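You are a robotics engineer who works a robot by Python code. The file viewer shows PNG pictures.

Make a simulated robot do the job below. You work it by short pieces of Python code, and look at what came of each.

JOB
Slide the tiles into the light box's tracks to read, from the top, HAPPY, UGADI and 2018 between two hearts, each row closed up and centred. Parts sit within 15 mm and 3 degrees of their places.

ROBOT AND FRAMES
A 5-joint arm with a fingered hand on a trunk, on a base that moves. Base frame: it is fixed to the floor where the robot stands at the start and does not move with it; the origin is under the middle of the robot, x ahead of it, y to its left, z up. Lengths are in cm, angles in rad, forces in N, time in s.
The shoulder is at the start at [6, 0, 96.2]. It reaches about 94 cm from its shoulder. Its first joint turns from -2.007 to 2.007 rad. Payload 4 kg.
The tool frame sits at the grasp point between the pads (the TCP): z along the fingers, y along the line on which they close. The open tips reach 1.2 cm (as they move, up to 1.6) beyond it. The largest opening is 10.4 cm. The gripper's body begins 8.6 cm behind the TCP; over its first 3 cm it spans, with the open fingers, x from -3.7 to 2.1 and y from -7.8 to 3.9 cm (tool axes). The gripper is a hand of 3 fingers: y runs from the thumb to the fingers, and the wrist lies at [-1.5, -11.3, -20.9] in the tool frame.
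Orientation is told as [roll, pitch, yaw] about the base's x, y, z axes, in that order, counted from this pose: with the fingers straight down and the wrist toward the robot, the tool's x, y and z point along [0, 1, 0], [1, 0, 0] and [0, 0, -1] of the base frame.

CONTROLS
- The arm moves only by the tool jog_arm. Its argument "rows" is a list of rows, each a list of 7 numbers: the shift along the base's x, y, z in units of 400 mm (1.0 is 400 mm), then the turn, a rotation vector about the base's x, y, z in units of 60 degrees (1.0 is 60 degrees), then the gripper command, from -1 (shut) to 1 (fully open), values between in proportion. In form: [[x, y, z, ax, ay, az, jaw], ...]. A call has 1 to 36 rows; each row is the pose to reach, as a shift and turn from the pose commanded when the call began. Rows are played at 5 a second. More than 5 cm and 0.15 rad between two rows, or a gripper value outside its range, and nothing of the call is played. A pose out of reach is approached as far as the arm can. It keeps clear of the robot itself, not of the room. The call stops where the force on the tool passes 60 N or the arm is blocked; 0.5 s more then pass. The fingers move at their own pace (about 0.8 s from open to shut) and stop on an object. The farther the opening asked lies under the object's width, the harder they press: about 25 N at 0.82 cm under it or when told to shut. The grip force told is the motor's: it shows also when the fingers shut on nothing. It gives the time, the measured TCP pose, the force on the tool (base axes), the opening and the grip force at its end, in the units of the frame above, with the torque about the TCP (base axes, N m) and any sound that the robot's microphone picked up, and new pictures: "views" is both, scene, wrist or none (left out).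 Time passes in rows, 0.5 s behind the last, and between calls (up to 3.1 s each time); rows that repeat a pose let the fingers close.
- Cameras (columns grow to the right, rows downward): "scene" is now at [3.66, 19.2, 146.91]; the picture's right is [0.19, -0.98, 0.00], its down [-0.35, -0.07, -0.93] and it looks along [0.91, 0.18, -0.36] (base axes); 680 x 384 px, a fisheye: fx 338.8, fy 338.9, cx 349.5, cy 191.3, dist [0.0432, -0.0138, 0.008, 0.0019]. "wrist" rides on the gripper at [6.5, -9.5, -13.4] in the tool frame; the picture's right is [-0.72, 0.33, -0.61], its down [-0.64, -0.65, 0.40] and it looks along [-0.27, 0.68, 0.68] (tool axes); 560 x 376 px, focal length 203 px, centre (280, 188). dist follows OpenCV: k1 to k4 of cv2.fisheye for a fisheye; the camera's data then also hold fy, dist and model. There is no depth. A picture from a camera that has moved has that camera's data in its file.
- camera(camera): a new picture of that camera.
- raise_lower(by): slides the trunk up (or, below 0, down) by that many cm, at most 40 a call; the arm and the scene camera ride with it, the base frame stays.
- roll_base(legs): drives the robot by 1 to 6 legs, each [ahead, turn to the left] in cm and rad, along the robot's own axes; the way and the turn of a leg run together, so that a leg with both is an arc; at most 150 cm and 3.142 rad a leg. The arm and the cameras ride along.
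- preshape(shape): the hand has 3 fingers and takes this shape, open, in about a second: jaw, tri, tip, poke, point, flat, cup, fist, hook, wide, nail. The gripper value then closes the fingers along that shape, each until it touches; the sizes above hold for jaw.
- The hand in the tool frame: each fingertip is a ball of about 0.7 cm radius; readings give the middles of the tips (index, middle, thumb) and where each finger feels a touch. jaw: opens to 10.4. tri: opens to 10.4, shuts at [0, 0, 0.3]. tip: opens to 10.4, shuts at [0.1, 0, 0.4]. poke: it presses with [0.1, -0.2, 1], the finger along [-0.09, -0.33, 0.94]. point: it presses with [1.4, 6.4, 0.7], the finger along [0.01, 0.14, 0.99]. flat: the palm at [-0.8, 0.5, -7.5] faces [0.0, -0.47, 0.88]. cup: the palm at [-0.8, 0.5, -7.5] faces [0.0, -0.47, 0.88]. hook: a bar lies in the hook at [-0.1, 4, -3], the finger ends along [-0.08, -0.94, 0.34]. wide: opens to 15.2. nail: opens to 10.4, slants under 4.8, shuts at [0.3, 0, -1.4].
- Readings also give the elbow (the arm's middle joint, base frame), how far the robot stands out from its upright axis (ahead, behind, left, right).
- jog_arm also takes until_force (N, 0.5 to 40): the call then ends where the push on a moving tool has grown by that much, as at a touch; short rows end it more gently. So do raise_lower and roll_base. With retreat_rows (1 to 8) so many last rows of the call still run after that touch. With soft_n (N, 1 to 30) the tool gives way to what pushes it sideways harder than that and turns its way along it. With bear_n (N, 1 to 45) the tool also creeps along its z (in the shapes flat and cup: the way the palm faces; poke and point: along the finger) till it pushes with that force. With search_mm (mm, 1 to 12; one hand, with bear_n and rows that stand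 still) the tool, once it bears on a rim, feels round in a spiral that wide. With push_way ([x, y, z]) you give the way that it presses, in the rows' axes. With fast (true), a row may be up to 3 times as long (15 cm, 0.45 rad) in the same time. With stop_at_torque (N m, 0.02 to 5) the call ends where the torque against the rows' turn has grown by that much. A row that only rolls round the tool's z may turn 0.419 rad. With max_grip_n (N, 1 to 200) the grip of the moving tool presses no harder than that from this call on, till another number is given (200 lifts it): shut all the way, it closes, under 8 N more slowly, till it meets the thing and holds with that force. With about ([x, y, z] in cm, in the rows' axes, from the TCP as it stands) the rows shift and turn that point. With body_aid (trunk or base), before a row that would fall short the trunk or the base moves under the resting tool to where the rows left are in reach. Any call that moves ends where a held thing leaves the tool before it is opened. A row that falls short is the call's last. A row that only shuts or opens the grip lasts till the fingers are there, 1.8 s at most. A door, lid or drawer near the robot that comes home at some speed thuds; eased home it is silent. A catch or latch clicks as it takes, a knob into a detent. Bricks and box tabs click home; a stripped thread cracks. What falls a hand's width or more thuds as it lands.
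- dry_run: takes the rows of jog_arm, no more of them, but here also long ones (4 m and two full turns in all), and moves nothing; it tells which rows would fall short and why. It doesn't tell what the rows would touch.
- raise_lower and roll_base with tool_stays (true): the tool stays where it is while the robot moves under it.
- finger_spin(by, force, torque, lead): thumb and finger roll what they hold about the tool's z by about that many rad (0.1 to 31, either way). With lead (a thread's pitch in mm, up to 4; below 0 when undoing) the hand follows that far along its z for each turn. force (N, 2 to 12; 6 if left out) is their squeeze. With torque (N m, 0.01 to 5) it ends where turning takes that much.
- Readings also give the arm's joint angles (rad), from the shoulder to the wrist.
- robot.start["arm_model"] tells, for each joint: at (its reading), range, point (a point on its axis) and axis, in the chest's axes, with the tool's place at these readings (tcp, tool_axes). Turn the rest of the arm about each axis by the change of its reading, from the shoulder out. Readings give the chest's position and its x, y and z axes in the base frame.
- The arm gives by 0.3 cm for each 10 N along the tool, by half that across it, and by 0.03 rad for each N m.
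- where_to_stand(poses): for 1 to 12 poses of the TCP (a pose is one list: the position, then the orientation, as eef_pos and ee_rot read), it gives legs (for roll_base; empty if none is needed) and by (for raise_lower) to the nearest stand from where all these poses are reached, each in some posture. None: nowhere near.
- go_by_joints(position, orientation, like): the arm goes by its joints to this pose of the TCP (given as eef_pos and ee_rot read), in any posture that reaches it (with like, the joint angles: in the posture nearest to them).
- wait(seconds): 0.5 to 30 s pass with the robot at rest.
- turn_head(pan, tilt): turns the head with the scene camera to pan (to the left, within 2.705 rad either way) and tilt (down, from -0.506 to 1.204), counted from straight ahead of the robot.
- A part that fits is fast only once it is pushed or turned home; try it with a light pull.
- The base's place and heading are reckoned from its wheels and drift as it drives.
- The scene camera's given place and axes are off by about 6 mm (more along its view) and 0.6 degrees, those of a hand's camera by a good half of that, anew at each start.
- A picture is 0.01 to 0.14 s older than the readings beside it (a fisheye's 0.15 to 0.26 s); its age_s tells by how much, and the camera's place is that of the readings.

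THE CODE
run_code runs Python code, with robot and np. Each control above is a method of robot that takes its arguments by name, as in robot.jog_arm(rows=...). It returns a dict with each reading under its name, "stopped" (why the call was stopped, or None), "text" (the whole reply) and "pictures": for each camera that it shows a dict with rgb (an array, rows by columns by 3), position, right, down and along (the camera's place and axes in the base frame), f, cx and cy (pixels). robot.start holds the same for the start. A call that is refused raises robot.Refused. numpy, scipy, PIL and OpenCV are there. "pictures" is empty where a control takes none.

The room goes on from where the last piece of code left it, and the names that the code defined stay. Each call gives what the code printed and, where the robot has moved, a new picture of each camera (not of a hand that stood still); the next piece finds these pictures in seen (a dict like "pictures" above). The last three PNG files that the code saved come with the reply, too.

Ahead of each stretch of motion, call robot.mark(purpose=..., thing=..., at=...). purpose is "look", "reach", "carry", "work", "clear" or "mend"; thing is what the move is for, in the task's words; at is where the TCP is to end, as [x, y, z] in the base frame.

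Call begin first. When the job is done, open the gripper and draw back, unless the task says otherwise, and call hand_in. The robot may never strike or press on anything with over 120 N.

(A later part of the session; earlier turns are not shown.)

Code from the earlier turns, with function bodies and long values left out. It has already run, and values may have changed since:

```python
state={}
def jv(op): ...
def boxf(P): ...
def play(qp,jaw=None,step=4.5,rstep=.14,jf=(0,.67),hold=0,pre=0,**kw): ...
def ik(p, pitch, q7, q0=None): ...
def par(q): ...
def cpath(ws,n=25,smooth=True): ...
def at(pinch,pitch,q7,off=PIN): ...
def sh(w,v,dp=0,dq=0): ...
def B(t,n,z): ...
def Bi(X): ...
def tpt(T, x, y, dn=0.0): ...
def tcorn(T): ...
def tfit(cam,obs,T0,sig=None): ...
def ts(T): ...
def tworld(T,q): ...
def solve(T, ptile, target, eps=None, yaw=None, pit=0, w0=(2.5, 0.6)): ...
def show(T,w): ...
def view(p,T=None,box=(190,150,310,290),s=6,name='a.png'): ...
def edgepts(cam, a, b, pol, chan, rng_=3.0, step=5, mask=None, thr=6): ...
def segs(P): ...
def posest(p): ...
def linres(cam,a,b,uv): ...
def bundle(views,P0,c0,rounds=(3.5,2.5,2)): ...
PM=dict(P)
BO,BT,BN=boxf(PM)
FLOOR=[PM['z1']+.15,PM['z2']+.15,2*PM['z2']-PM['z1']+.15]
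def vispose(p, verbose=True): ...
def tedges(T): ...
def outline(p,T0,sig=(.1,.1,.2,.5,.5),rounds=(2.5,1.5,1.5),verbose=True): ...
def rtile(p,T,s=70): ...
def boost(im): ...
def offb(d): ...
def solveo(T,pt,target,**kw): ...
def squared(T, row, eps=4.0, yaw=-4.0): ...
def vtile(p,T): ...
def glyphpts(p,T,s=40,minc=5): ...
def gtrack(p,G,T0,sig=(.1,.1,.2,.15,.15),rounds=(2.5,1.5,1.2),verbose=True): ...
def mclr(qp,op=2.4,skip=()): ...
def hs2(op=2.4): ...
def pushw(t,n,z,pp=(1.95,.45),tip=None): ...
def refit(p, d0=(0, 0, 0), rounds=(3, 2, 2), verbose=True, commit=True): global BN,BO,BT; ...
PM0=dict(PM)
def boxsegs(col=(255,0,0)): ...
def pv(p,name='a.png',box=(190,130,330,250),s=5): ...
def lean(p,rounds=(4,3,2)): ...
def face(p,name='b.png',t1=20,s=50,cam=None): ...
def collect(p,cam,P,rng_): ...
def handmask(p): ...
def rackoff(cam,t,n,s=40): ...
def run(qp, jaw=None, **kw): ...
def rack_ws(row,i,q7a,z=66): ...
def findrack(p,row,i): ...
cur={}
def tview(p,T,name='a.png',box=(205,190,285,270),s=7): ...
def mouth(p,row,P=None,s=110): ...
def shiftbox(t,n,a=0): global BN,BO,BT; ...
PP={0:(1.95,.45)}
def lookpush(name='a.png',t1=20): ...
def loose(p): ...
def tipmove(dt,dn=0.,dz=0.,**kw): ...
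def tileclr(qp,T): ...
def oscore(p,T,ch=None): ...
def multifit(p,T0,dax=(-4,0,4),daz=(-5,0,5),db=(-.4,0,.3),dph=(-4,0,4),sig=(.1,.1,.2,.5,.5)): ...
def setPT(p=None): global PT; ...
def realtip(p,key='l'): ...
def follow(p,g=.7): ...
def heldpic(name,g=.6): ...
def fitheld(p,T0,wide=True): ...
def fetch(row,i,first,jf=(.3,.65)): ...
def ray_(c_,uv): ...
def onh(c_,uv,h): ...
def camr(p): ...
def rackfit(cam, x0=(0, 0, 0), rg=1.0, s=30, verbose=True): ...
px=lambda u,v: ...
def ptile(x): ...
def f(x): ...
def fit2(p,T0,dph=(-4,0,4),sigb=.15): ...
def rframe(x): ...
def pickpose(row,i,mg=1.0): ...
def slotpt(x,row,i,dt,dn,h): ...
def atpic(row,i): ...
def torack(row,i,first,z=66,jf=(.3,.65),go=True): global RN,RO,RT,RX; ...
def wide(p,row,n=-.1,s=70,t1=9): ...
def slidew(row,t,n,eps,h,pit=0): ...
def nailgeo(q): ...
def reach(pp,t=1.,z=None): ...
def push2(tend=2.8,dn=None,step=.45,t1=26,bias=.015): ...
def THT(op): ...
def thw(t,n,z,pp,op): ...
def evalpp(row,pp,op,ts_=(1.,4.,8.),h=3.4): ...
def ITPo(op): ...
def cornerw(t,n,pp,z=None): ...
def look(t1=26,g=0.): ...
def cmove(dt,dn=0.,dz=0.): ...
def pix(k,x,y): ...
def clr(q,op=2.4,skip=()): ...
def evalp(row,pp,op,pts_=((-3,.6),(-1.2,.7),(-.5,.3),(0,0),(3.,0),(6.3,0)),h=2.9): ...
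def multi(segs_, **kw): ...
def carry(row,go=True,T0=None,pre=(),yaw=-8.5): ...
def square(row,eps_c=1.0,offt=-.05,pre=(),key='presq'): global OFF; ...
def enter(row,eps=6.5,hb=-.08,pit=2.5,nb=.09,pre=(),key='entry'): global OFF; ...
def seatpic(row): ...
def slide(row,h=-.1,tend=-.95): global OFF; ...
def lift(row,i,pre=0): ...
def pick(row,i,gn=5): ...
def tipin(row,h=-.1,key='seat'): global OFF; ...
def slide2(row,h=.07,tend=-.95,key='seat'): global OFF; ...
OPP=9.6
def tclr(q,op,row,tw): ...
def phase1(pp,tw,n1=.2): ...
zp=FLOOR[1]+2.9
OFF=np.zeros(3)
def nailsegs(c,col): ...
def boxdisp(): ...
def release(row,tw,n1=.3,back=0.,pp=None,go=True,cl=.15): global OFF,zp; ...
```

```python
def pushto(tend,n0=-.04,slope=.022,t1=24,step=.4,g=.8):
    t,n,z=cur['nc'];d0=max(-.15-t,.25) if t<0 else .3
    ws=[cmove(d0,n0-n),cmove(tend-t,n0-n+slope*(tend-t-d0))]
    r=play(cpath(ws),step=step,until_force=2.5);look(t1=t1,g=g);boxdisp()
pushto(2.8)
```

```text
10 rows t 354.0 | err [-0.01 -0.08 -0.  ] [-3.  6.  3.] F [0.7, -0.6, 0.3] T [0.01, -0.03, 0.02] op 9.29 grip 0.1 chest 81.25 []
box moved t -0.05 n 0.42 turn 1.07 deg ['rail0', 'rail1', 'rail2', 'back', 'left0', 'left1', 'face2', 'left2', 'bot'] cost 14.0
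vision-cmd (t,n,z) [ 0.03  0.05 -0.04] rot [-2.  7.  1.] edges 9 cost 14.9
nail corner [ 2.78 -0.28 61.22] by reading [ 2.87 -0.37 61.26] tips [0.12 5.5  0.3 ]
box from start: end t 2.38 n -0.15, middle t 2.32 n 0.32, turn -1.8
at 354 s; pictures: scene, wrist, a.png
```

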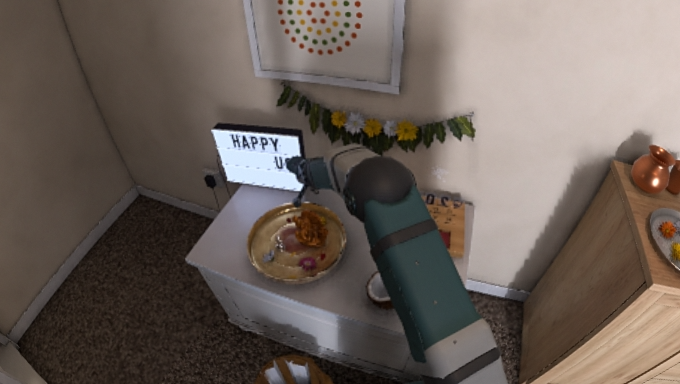

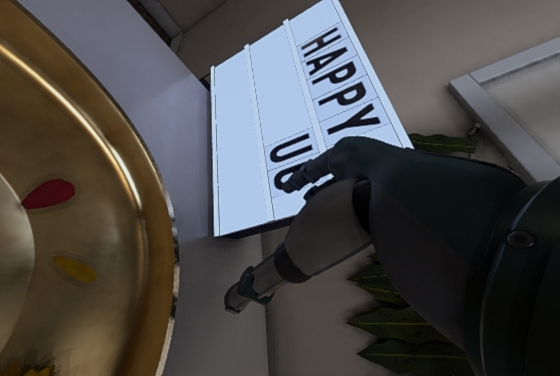

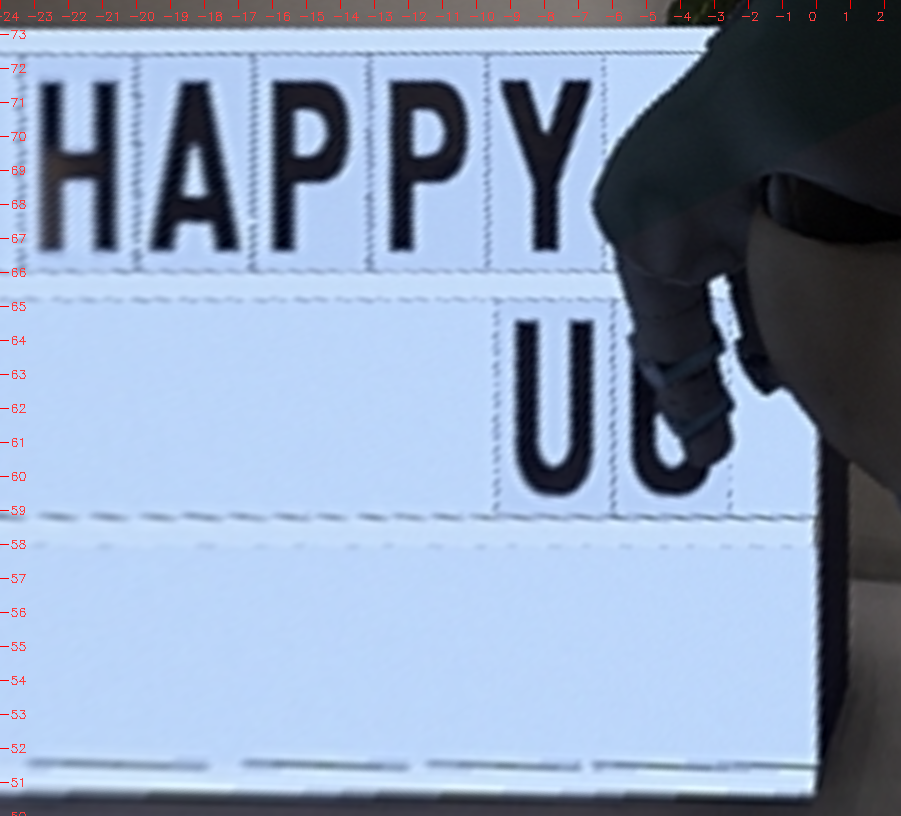

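```python
for pp in [(2.15,-.45),(2.2,-.6),(2.2,-.8),(2.25,-.9),(2.3,-1.0),(2.4,-1.0)]:
    o=evalp(1,pp,OPP)
    if o:print(pp,o[0],[round(float(g[1])) for g in o[1]],o[1][3][0].round(2),round(o[1][3][2],2))
first=[cmove(-.5,-1.0,.2),np.r_[B(-5,-4.,64.5),2.4,-.9],np.r_[B(-12,-3.5,65.5),2.7,-1.3]]
torack(1,2,first,go=False)
```

```text
(2.15, -0.45) {'box': (1.3, 'i2'), 'wall': (9.7, 'mid'), 'idol': (2.5, 'cam'), 'plate': (4.1, 'thumb'), 'table': (7.1, 'thumb'), 'coco': (19.1, 'wr')} [47, 48, 49, 49, 51, 53] [0.13 0.92] 0.72
(2.2, -0.6) {'box': (1.3, 'i2'), 'wall': (9.6, 'mid'), 'idol': (3.1, 'cam'), 'plate': (5.3, 'thumb'), 'table': (8.1, 'thumb'), 'coco': (19.3, 'cam')} [54, 55, 56, 56, 58, 60] [0.18 0.92] 0.73
(2.2, -0.8) {'box': (1.5, 'i2'), 'wall': (9.7, 'mid'), 'idol': (2.6, 'cam'), 'plate': (6.6, 'thumb'), 'table': (9.0, 'thumb'), 'coco': (18.2, 'cam')} [61, 62, 62, 63, 64, 66] [0.26 0.91] 0.71
(2.25, -0.9) {'box': (1.5, 'i2'), 'wall': (9.6, 'mid'), 'idol': (3.5, 'cam'), 'plate': (7.8, 'thumb'), 'table': (10.0, 'thumb'), 'coco': (18.6, 'cam')} [63, 64, 65, 65, 67, 69] [0.31 0.89] 0.69
(2.3, -1.0) {'box': (1.5, 'i2'), 'wall': (9.5, 'mid'), 'idol': (4.5, 'cam'), 'plate': (9.0, 'thumb'), 'table': (10.9, 'thumb'), 'coco': (19.0, 'cam')} [66, 67, 67, 68, 69, 71] [0.35 0.87] 0.66
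(2.4, -1.0) {'box': (1.2, 'i2'), 'wall': (9.0, 'mid'), 'idol': (6.5, 'cam'), 'plate': (9.8, 'thumb'), 'table': (11.4, 'i1'), 'coco': (20.9, 'cam')} [63, 64, 65, 65, 67, 68] [0.33 0.85] 0.65
{'box': (2.3, 'mid'), 'wall': (1.8, 'wr'), 'idol': (2.3, 'cam'), 'plate': (5.0, 'thumb'), 'table': (7.8, 'thumb'), 'coco': (13.4, 'i2')}
lowest tip over the rack 59.8
at 354 s; pictures: none, as the robot has not moved
```

```python
torack(1,2,first)
```

```text
{'box': (2.3, 'mid'), 'wall': (1.8, 'wr'), 'idol': (2.3, 'cam'), 'plate': (5.0, 'thumb'), 'table': (7.8, 'thumb'), 'coco': (13.4, 'i2')}
lowest tip over the rack 59.8
23 rows t 359.0 | err [ 0.14 -0.15 -0.37] [-0. -2.  6.] F [0.5, 0.4, -0.1] T [0.04, 0.02, 0.01] op 2.34 grip 0.1 chest 81.25 []
rack at t 0.49 n -1.63 turn 5.02 deg, 9 labels, rms 0.03
rack at t 0.52 n -1.43 turn 5.32 deg, 9 labels, rms 0.02
4 rows t 360.3 | err [0.2  0.03 0.01] [-0. -3.  5.] F [0.7, -0.2, 1.1] T [0.0, -0.01, -0.01] op 2.34 grip 0.1 chest 81.25 []
rack at t 0.42 n -1.51 turn 5.14 deg, 8 labels, rms 0.01
pinch from slot middle [ 1.12 -0.15  3.81] read h 3.82 [0.05 2.08 0.59] [-0.07 -2.1   0.26]
at 360 s; pictures: scene, wrist, a.png
```

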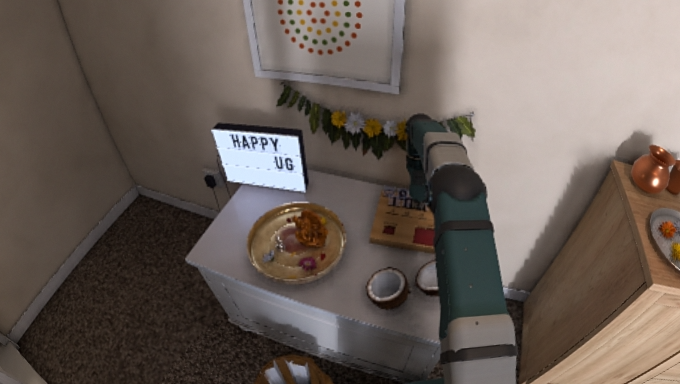

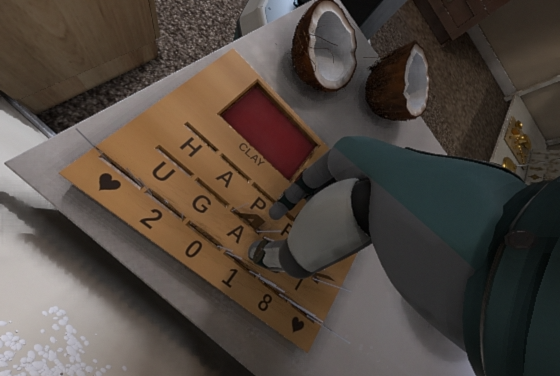

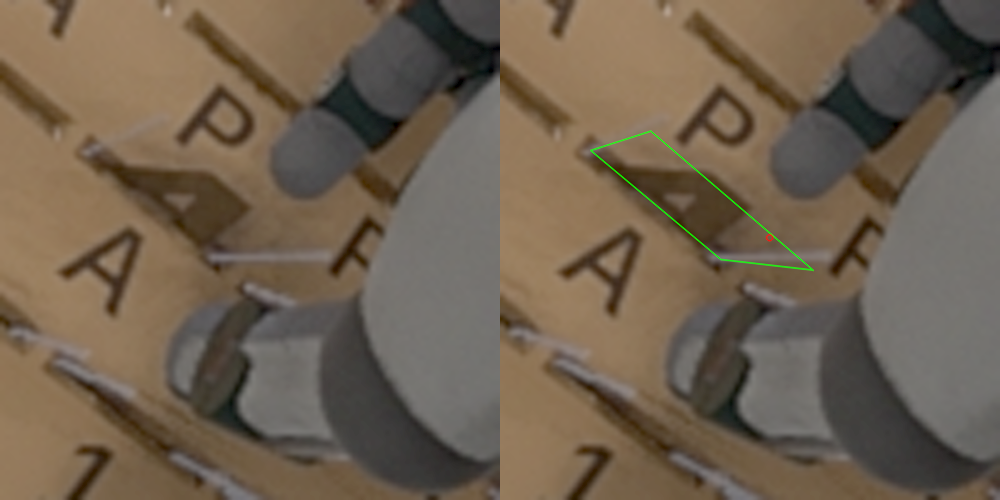

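```python
ok=pick(1,2);print(ok)
if ok: carry(1)
```

```text
cock [22.6 22.4  2.8  2.4]
2 rows t 361.8 | err [ 0.11 -0.05 -0.02] [ 2. -3.  6.] F [-0.8, 1.3, 0.3] T [0.03, 0.02, -0.01] op 0.08 grip 4.7 chest 81.24 ['touch: [[0.16, -0.06, 0.55], -, [0.04, -0.47, -0.43]]']
[[0.12, 0.4, 0.41], [-0.93, -0.26, -4.83], [-0.01, -0.99, 0.32]]
8 rows t 363.8 | err [ 0.4  -0.06 -0.11] [-2. -7.  5.] F [0.6, 0.7, 0.0] T [0.02, 0.04, 0.02] op 0.13 grip 4.8 chest 81.25 ['touch: [[0.15, -0.21, 0.3], -, [0.11, -0.23, 0.25]]']
[[0.2, 0.31, 0.43], [-0.87, -0.21, -5.68], [-0.02, -0.94, 0.16]]
rack at t 0.53 n -1.32 turn 5.32 deg, 11 labels, rms 0.02
True
{'box': (5.7, 'thumb'), 'wall': (1.9, 'i3'), 'idol': (9.8, 't3'), 'plate': (10.2, 'thumb'), 'table': (9.7, 'thumb'), 'coco': (11.9, 'i2')}
tile lowest 56.4 to other tiles (0.58, (1, 3, 0)) max t -1.09
35 rows t 371.1 | err [ 0.14  0.14 -0.17] [-5.  3.  4.] F [1.4, -0.3, 0.2] T [0.03, -0.03, -0.01] op 0.03 grip 4.2 chest 81.25 ['touch: [[0.08, -0.16, 0.3], -, [0.12, -0.29, 0.31]]']
box moved t -0.07 n -0.03 turn 0.01 deg ['rail0', 'rail1', 'rail2', 'toplip', 'topb', 'back', 'face0', 'face1', 'face2', 'bot'] cost 11.3
vision-cmd (t,n,z) [ 0.09  0.08 -0.04] rot [-3.  3.  3.] edges 10 cost 11.1
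fit 44.9 ax 4.0 az 3.9 phi 6.8 a 2.85 b 1.35 {'L': 14.1, 'To': 3.8, 'Bo': 8.5, 'R': 2.7}
seen: eps,yaw,pit [ 33.  -11.4  -0.2] pinch [-6.34  0.92 61.92] {'TL': array([-4.73,  1.49, 64.58]), 'BL': array([-1.09,  1.47, 58.96]), 'BR': array([-3.97,  0.78, 57.09]), 'TR': array([-7.61,  0.8 , 62.71])}
at 371 s; pictures: scene, wrist, b.png, a.png
```

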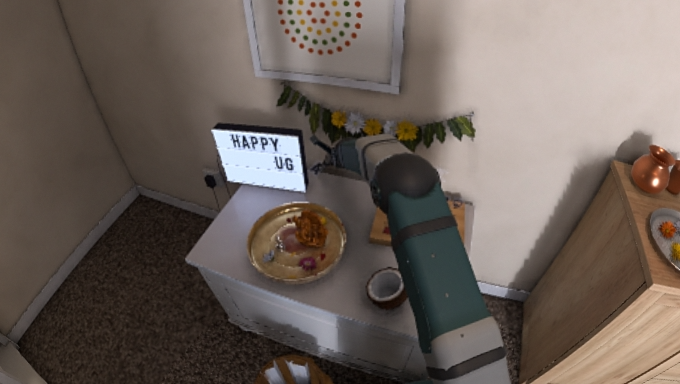

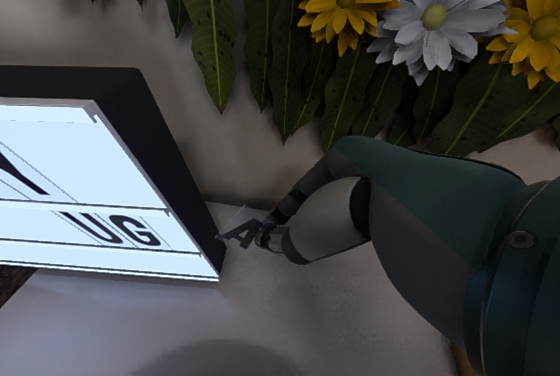

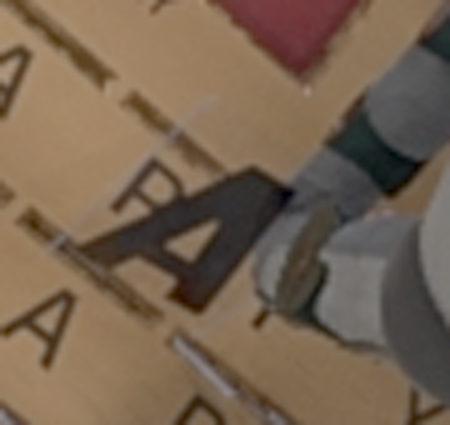

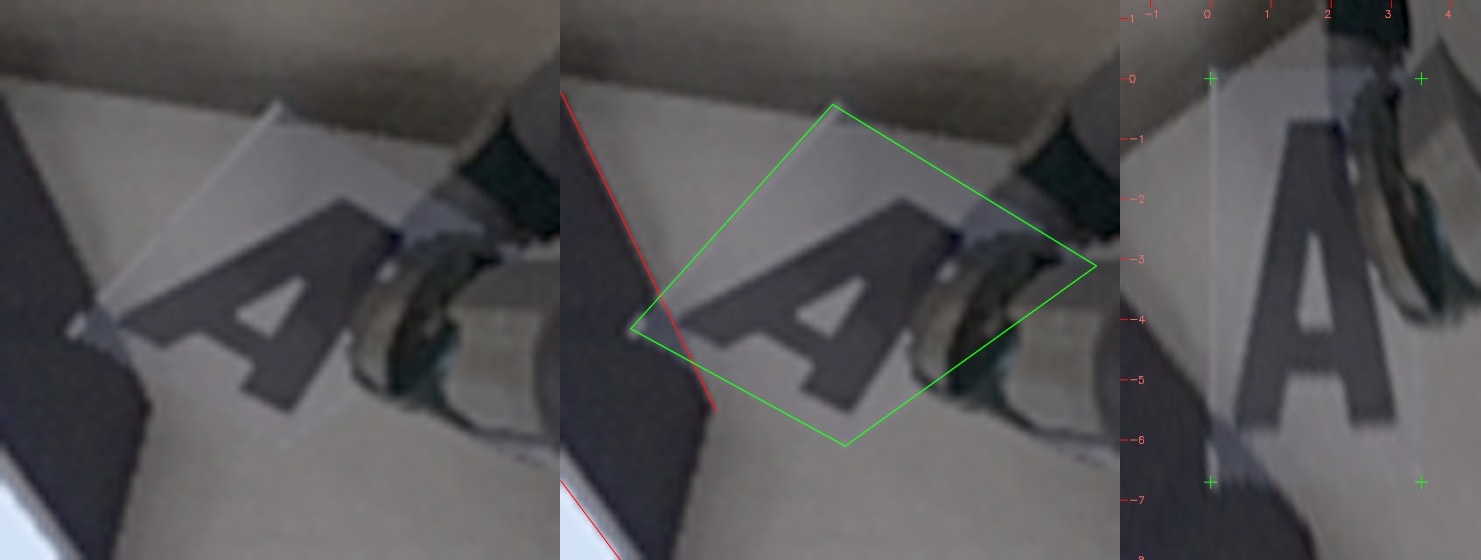

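```python
square(1)
```

```text
q [-0.2   1.09  0.96  0.27  1.02] e 0.01 eps,yaw,pit [ 1.  -7.7 -6.2] pinch [-2.86  1.61 64.32] TL [-0.06  2.14 65.67] BL [ 0.06  1.42 59.01] BR [-3.41  0.95 59.  ]
expect ax 4.0 az 3.9 phi 35.4 a 2.85 b 1.35
16 rows t 374.7 | err [ 0.09 -0.02 -0.11] [-1.  1.  1.] F [0.2, 0.1, -0.4] T [-0.01, 0.02, 0.02] op 0.03 grip 4.2 chest 81.25 ['touch: [[0.08, -0.24, 0.28], -, [0.05, -0.26, 0.32]]']
box moved t 0.03 n -0.05 turn 0.05 deg ['rail0', 'rail1', 'rail2', 'toplip', 'topb', 'back', 'face0', 'face2', 'left2', 'bot'] cost 5.4
vision-cmd (t,n,z) [0.07 0.13 0.  ] rot [-2.  1.  2.] edges 10 cost 5.4
fit 41.8 ax 4.7 az 2.6 phi 36.0 a 2.97 b 1.24 {'L': 4.8, 'To': 8.2, 'Bo': 9.7, 'R': 2.3}
glyph ax 6.2 az 4.4 phi 34.3 a 2.89 b 1.33 n 164 of 650 mad 0.17
seen: eps,yaw,pit [ 6.5 -3.5  3.7] pinch [-3.72 -1.06 64.24] {'TL': array([-0.97, -0.96, 65.86]), 'BL': array([-0.21, -0.54, 59.21]), 'BR': array([-3.68, -0.75, 58.81]), 'TR': array([-4.43, -1.18, 65.45])}
at 375 s; pictures: scene, wrist, a.png
```

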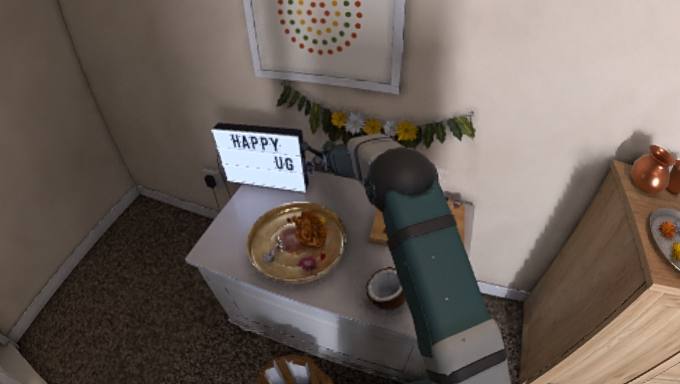

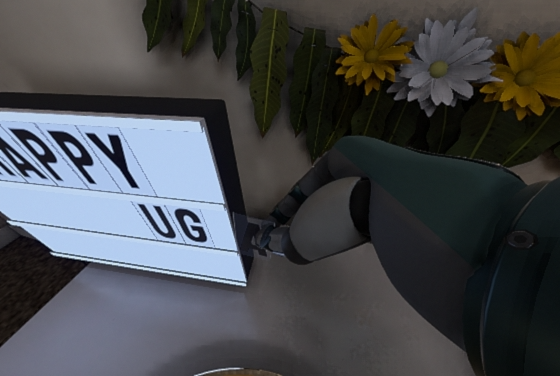

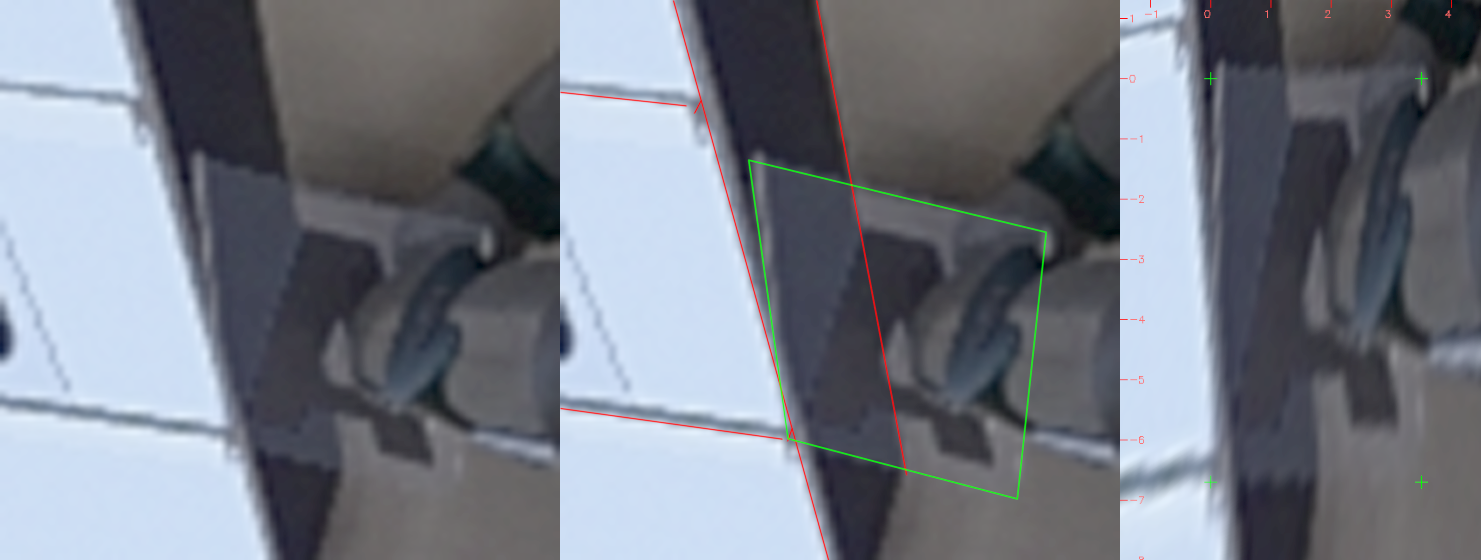

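```python
enter(1)
```

```text
q [-0.22  1.01  1.2  -0.02  0.97] e 0.01 eps,yaw,pit [ 6.5 -4.   2.5] pinch [-3.1  -0.43 63.53] TL [-0.34 -0.28 65.14] BL [ 0.41  0.01 58.49] BR [-3.06 -0.24 58.08]
6 rows t 376.2 | err [0.17 0.03 0.14] [-7.  3.  6.] F [0.0, -0.5, 0.5] T [-0.05, 0.03, 0.02] op 0.03 grip 4.3 chest 81.25 ['touch: [[0.15, -0.14, 0.36], -, [0.15, -0.27, 0.36]]']
box moved t 0.03 n 0.00 turn 0.01 deg ['rail0', 'rail1', 'rail2', 'toplip', 'topb', 'back', 'face0', 'face2', 'left2', 'bot'] cost 5.3
vision-cmd (t,n,z) [0.09 0.13 0.06] rot [-7.  2.  6.] edges 10 cost 5.1
fit 41.2 ax 5.4 az 3.8 phi 33.9 a 2.89 b 1.30 {'L': 3.7, 'To': 10.0, 'Bo': 9.5, 'R': 2.3}
glyph ax 5.9 az 4.9 phi 33.3 a 2.88 b 1.38 n 161 of 650 mad 0.16
free seen: eps,yaw,pit [ 6.1 -3.7  2.6] pinch [-3.02 -0.31 63.59] {'TL': array([-0.25, -0.18, 65.18]), 'BL': array([ 0.46,  0.13, 58.53]), 'BR': array([-3.01, -0.1 , 58.14]), 'TR': array([-3.72, -0.4 , 64.8 ])}
seen: eps,yaw,pit [ 7.8 -3.   2.1] pinch [-3.02 -0.31 63.59] {'TL': array([-0.35, -0.21, 65.31]), 'BL': array([ 0.56,  0.04, 58.67]), 'BR': array([-2.9 , -0.14, 58.2 ]), 'TR': array([-3.81, -0.39, 64.83])}
bottom edge over floor at the mouth 0.01 (free -0.11)
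at 376 s; pictures: scene, wrist, a.png, b.png
```

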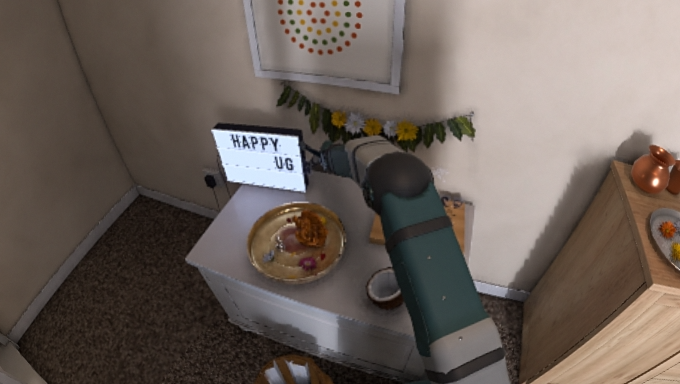

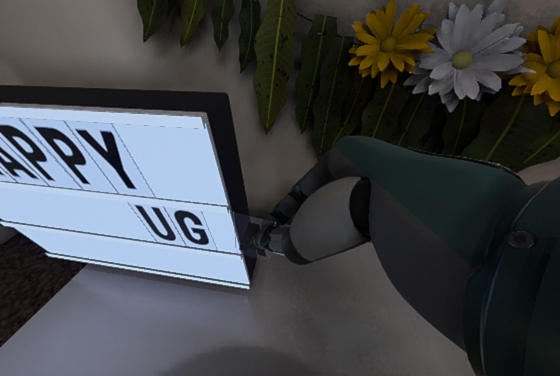

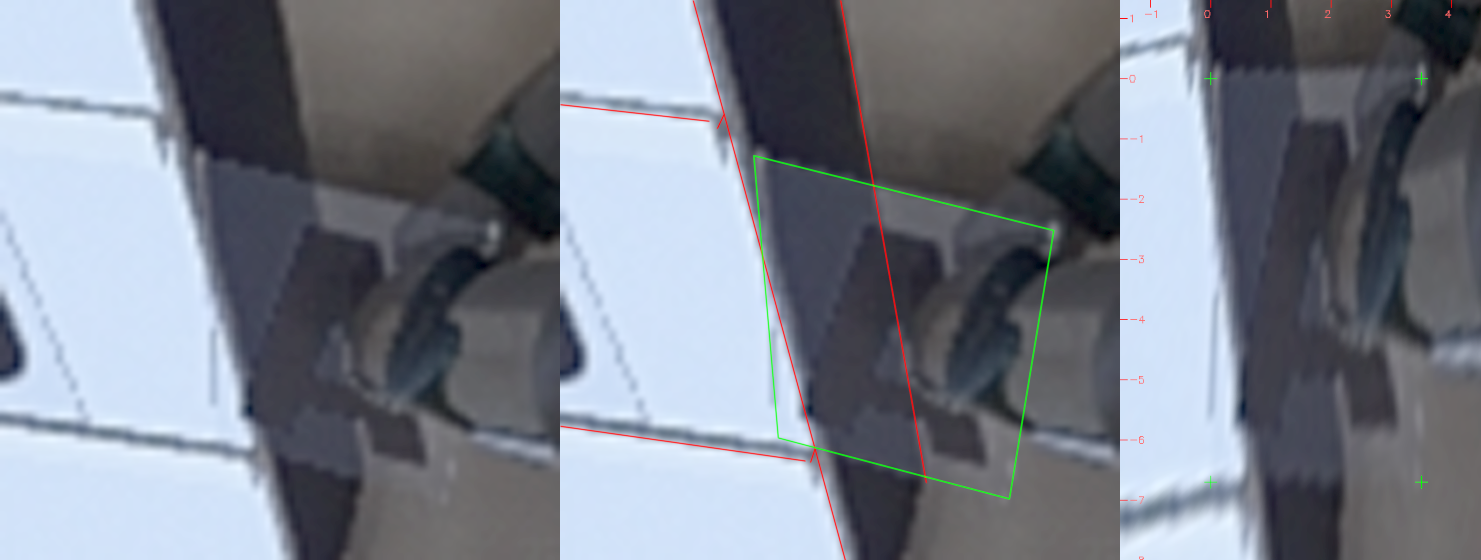

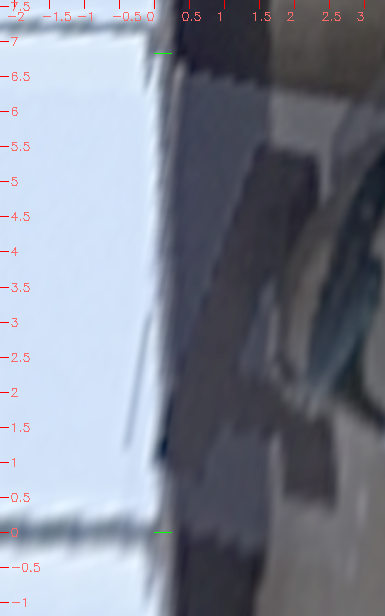

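```python
tipin(1,h=cur['h'][1]+.03)
```

```text
q [-0.21  1.03  1.14  0.08  0.97] e 0.01 eps,yaw,pit [ 5.3 -4.6  0. ] pinch [-3.05 -0.04 63.54] TL [-0.26  0.2  65.09] BL [ 0.36  0.2  58.42] BR [-3.11 -0.08 58.1 ]
q [-0.22  1.04  1.08  0.14  0.92] e 0.01 eps,yaw,pit [ 2.8 -2.3  0. ] pinch [-2.35 -0.03 63.73] TL [ 0.51  0.09 65.16] BL [ 0.84  0.09 58.46] BR [-2.65 -0.05 58.29]
6 rows t 377.8 | err [ 0.02 -0.02 -0.19] [-10.  -3.   4.] F [-0.6, 0.1, 1.0] T [0.0, -0.02, 0.02] op 0.03 grip 4.2 chest 81.25 ['touch: [[0.17, -0.11, 0.32], -, [0.19, -0.32, 0.37]]']
box moved t 0.01 n 0.01 turn -0.01 deg ['rail0', 'rail1', 'rail2', 'toplip', 'topb', 'back', 'face0', 'face2', 'left2', 'bot'] cost 8.3
vision-cmd (t,n,z) [0.03 0.08 0.  ] rot [-7. -3.  5.] edges 10 cost 8.0
fit 47.3 ax 9.9 az 6.5 phi 32.9 a 2.90 b 1.22 {'L': 11.6, 'To': 8.7, 'Bo': 8.4, 'R': 1.8}
glyph ax 8.9 az 6.7 phi 33.1 a 2.97 b 1.26 n 199 of 650 mad 0.22
free seen: eps,yaw,pit [ 2.6 -2.   0.4] pinch [-2.38  0.14 63.81] {'TL': array([ 0.48,  0.23, 65.22]), 'BL': array([ 0.78,  0.27, 58.53]), 'BR': array([-2.71,  0.15, 58.37]), 'TR': array([-3.01,  0.11, 65.07])}
seen: eps,yaw,pit [4.8 2.9 0. ] pinch [-2.38  0.14 63.81] {'TL': array([ 0.43, -0.01, 65.29]), 'BL': array([ 1.  , -0.01, 58.62]), 'BR': array([-2.49,  0.17, 58.32]), 'TR': array([-3.05,  0.16, 65.  ])}
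bottom edge over floor at the mouth -0.05 (free -0.09)
at 378 s; pictures: scene, wrist, a.png, b.png
```

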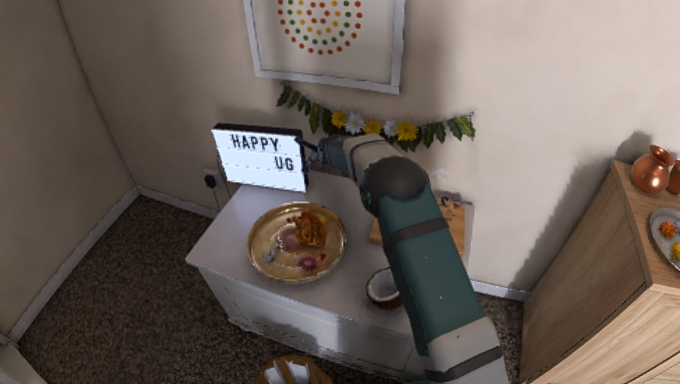

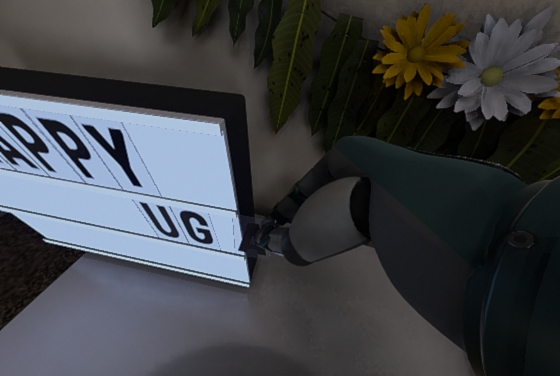

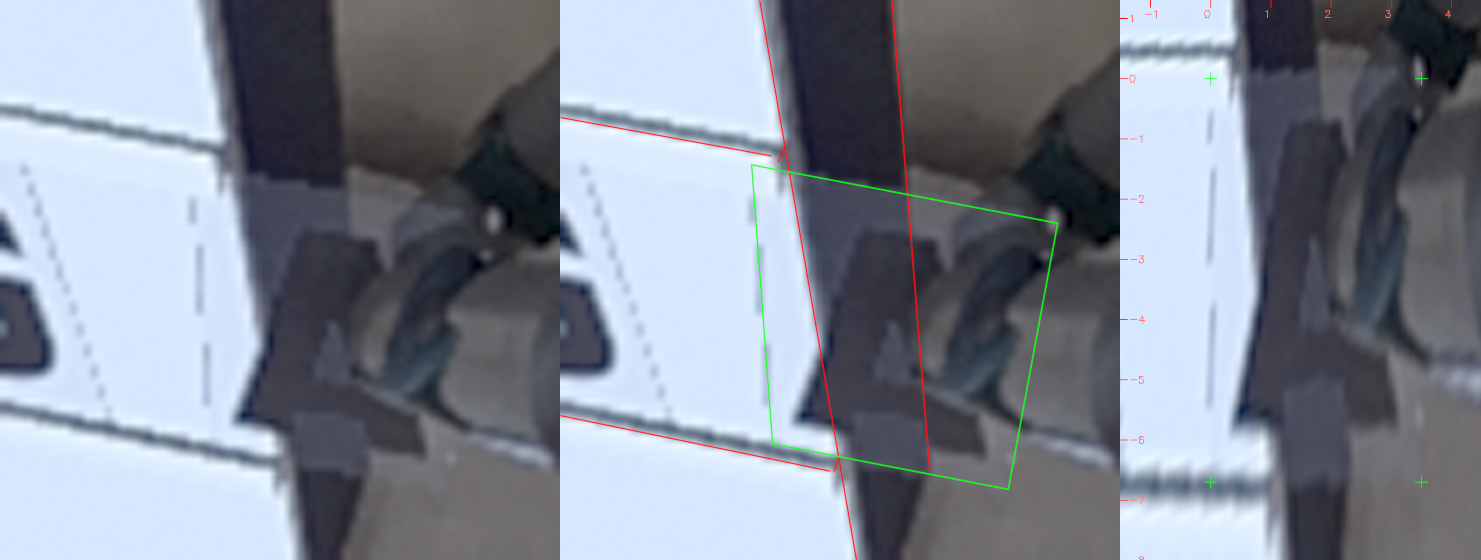

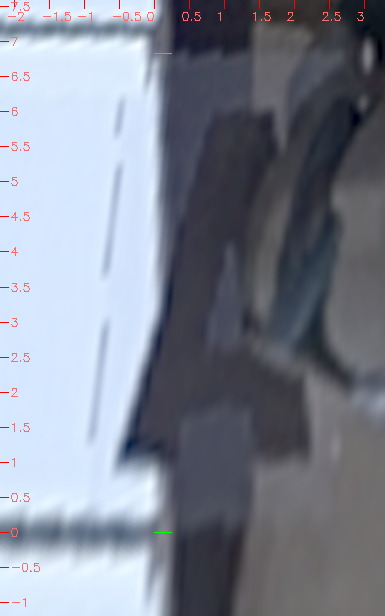

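```python
slide2(1,h=.06,tend=-1.0)
```

```text
q [-0.22  1.04  1.08  0.14  0.93] e 0.01 eps,yaw,pit [ 3.  -2.4  0. ] pinch [-2.26 -0.01 63.94] TL [ 0.59  0.11 65.38] BL [ 0.95  0.11 58.69] BR [-2.55 -0.03 58.5 ]
q [-0.24  1.06  1.03  0.17  0.92] e 0.01 eps,yaw,pit [ 2.6 -1.3  0. ] pinch [-1.03 -0.1  64.04] TL [ 1.84 -0.04 65.46] BL [ 2.14 -0.04 58.76] BR [-1.35 -0.11 58.61]
7 rows t 379.5 | err [ 0.04 -0.06 -0.1 ] [-7. -4.  1.] F [0.7, 0.1, 0.1] T [-0.01, -0.03, 0.02] op 0.03 grip 3.9 chest 81.25 ['touch: [[0.09, -0.13, 0.39], -, [0.19, -0.19, 0.29]]']
box moved t 0.04 n 0.06 turn -0.03 deg ['rail0', 'rail1', 'rail2', 'toplip', 'topb', 'back', 'face0', 'face2', 'left2', 'bot'] cost 8.6
vision-cmd (t,n,z) [-0.04  0.11  0.01] rot [-5. -4.  2.] edges 10 cost 8.0
seen: eps,yaw,pit [ 2.5 -1.1  0.3] pinch [-1.09 -0.03 64.05] {'TL': array([ 1.78,  0.02, 65.46]), 'BL': array([ 2.07,  0.06, 58.77]), 'BR': array([-1.43, -0.01, 58.62]), 'TR': array([-1.72, -0.05, 65.31])}
at 380 s; pictures: scene, wrist, a.png, b.png
```

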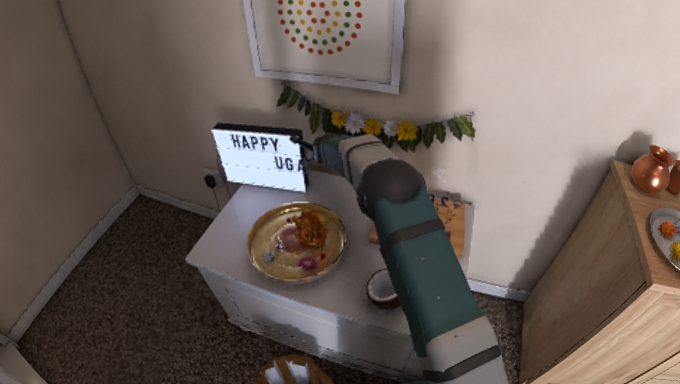

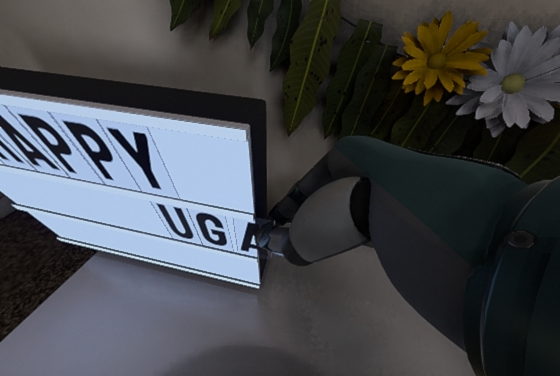

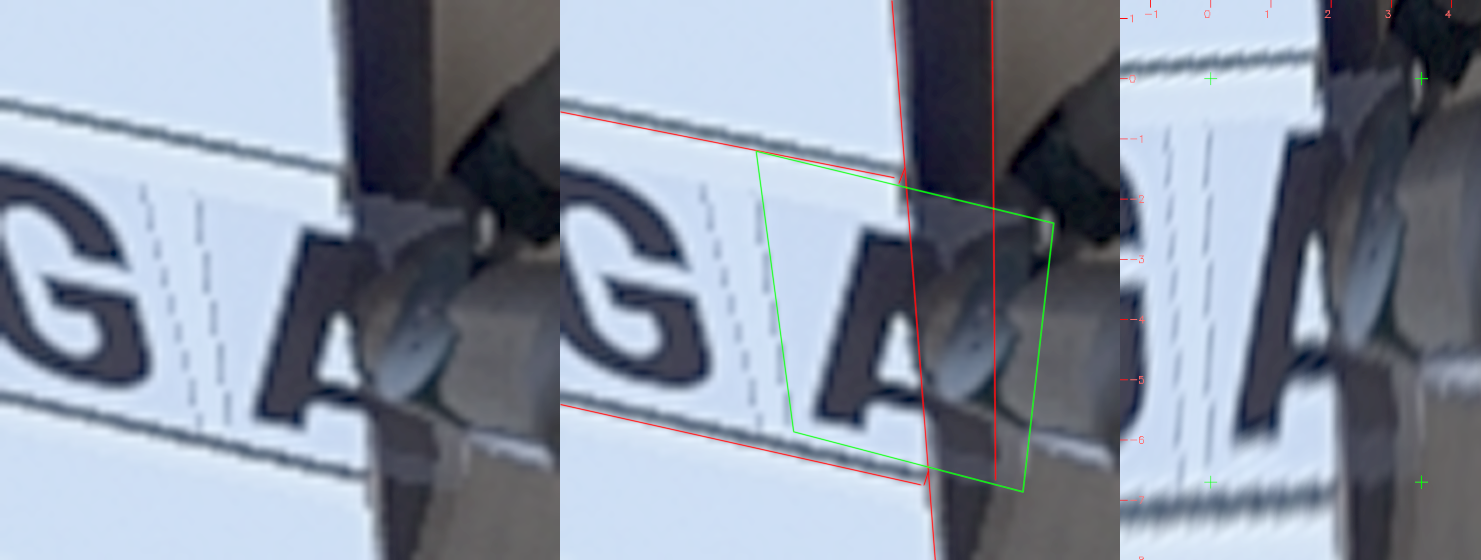

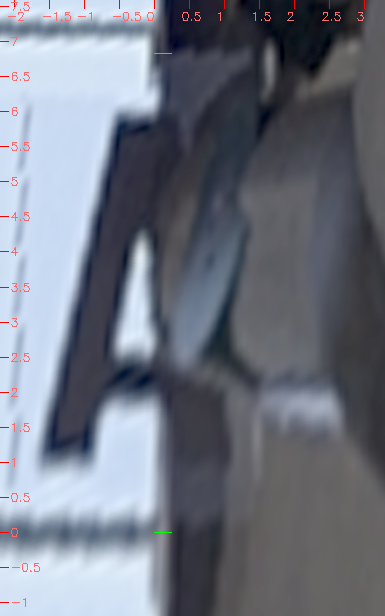

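```python
release(1,-1.55,cl=.1)
```

```text
30 {'box': (1.4, 'i2'), 'wall': (2.7, 'i2'), 'idol': (2.3, 'cam'), 'plate': (4.4, 'thumb'), 'table': (7.2, 'thumb'), 'coco': (19.2, 'wr')} (0.74, 'i1') reach [0.12 0.93] 0.73 ramp 49
30 rows t 386.6 | err [0.09 0.08 0.  ] [-2.  4. -0.] F [0.3, 0.3, -0.1] T [-0.04, 0.01, 0.03] op 9.42 grip 0.0 chest 81.25 []
box moved t 0.00 n -0.02 turn 0.16 deg ['rail0', 'rail1', 'rail2', 'back', 'left1', 'face2', 'left2', 'bot'] cost 14.5
vision-cmd (t,n,z) [ 0.12  0.13 -0.  ] rot [-2.  4. -0.] edges 8 cost 14.8
nail corner [-0.37 -0.03 61.25] by reading [-0.36 -0.07 61.37] tips [0.01 5.48 0.25]
box from start: end t 2.39 n -0.17, middle t 2.33 n 0.26, turn -1.7
at 387 s; pictures: scene, wrist, a.png
```

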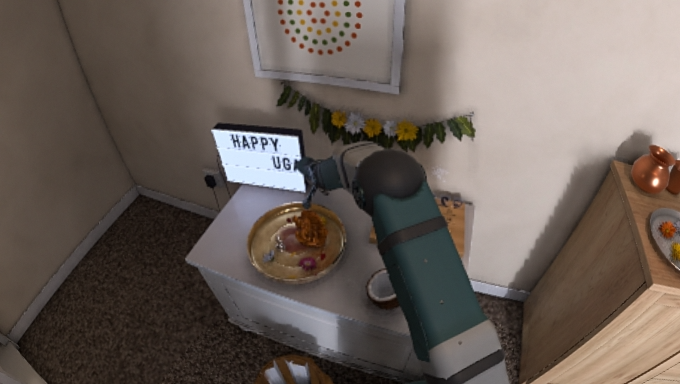

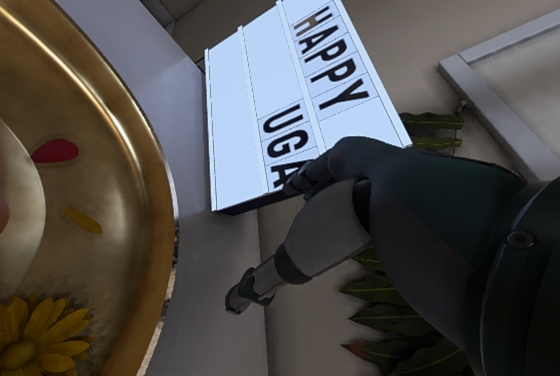

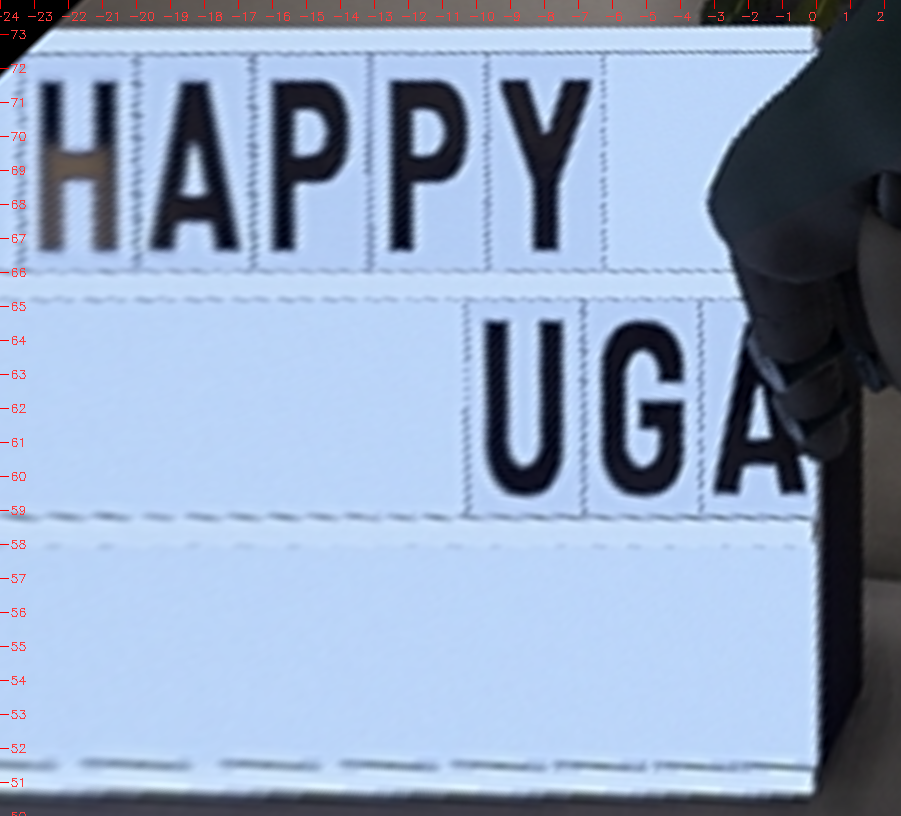

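```python
pushto(1.2,n0=-.07,slope=.03)
```

```text
5 rows t 388.1 | err [ 0.02 -0.01 -0.16] [-4.  5.  1.] F [-0.4, 0.3, 0.4] T [-0.02, -0.01, -0.01] op 9.42 grip 0.0 chest 81.25 []
box moved t -0.04 n 0.04 turn 0.07 deg ['rail0', 'rail1', 'rail2', 'back', 'face1', 'left1', 'face2', 'left2', 'bot'] cost 15.4
vision-cmd (t,n,z) [ 0.01  0.01 -0.1 ] rot [-3.  5.  3.] edges 9 cost 15.4
nail corner [ 1.15 -0.19 61.15] by reading [ 1.15 -0.24 61.27] tips [0.01 5.48 0.25]
box from start: end t 2.35 n -0.14, middle t 2.29 n 0.28, turn -1.6
at 388 s; pictures: scene, wrist, a.png
```

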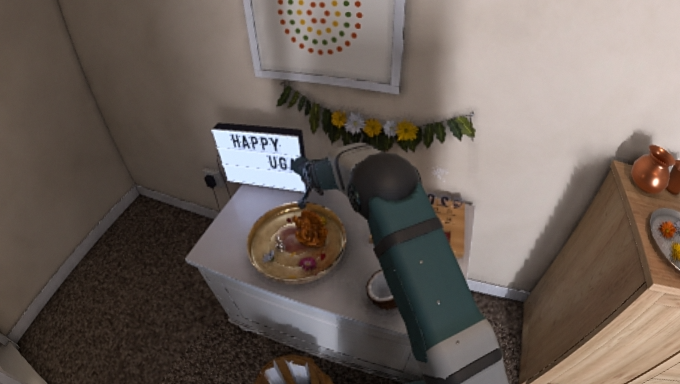

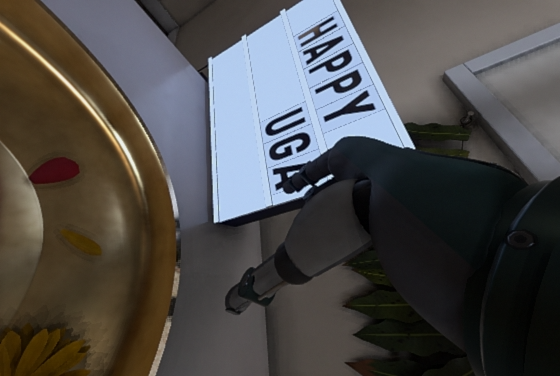

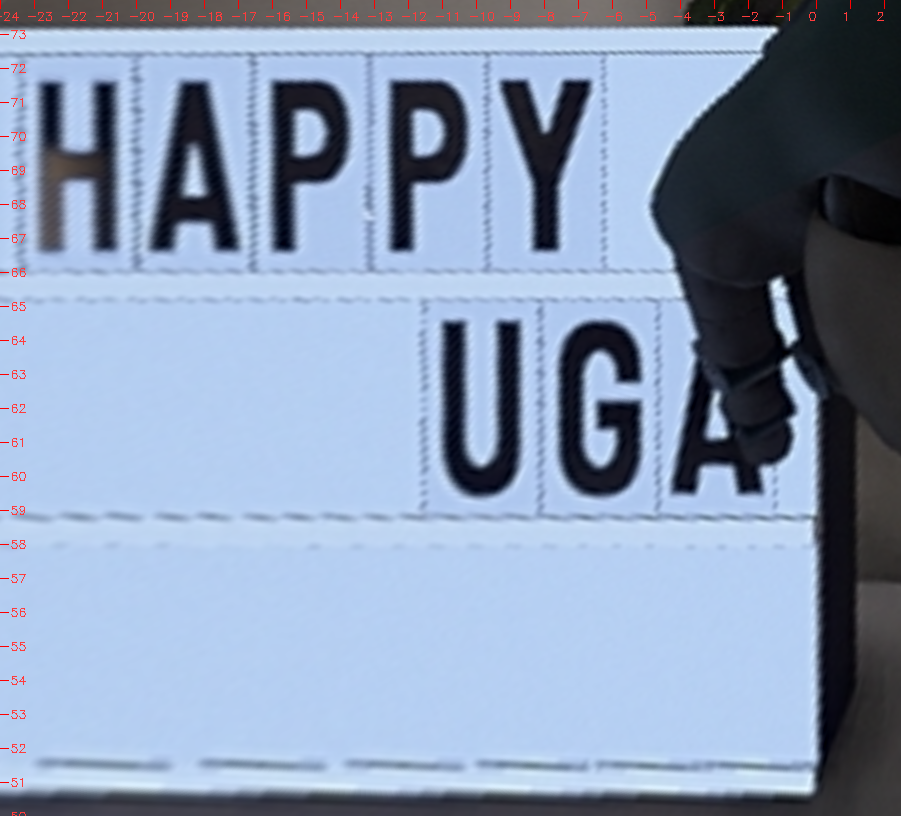

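```python
r=play(cpath([cmove(.1,.12),cmove(1.75,.18)]),step=.4,until_force=2.5);look(t1=24,g=.8);boxdisp()
```

```text
6 rows t 389.7 | err [ 0.27 -0.08  0.01] [-3. -1.  1.] F [-0.7, -0.1, 0.3] T [-0.02, 0.01, 0.01] op 9.42 grip 0.1 chest 81.25 []
box moved t -0.04 n 0.53 turn 1.30 deg ['rail0', 'rail1', 'rail2', 'back', 'left0', 'left1', 'face2', 'left2', 'bot'] cost 15.5
vision-cmd (t,n,z) [ 0.16  0.19 -0.02] rot [-2. -1.  1.] edges 9 cost 16.9
nail corner [ 3.09 -0.26 61.29] by reading [ 3.08 -0.26 61.33] tips [0.   5.48 0.34]
box from start: end t 2.31 n 0.28, middle t 2.29 n 0.43, turn -0.6
at 390 s; pictures: scene, wrist, a.png
```

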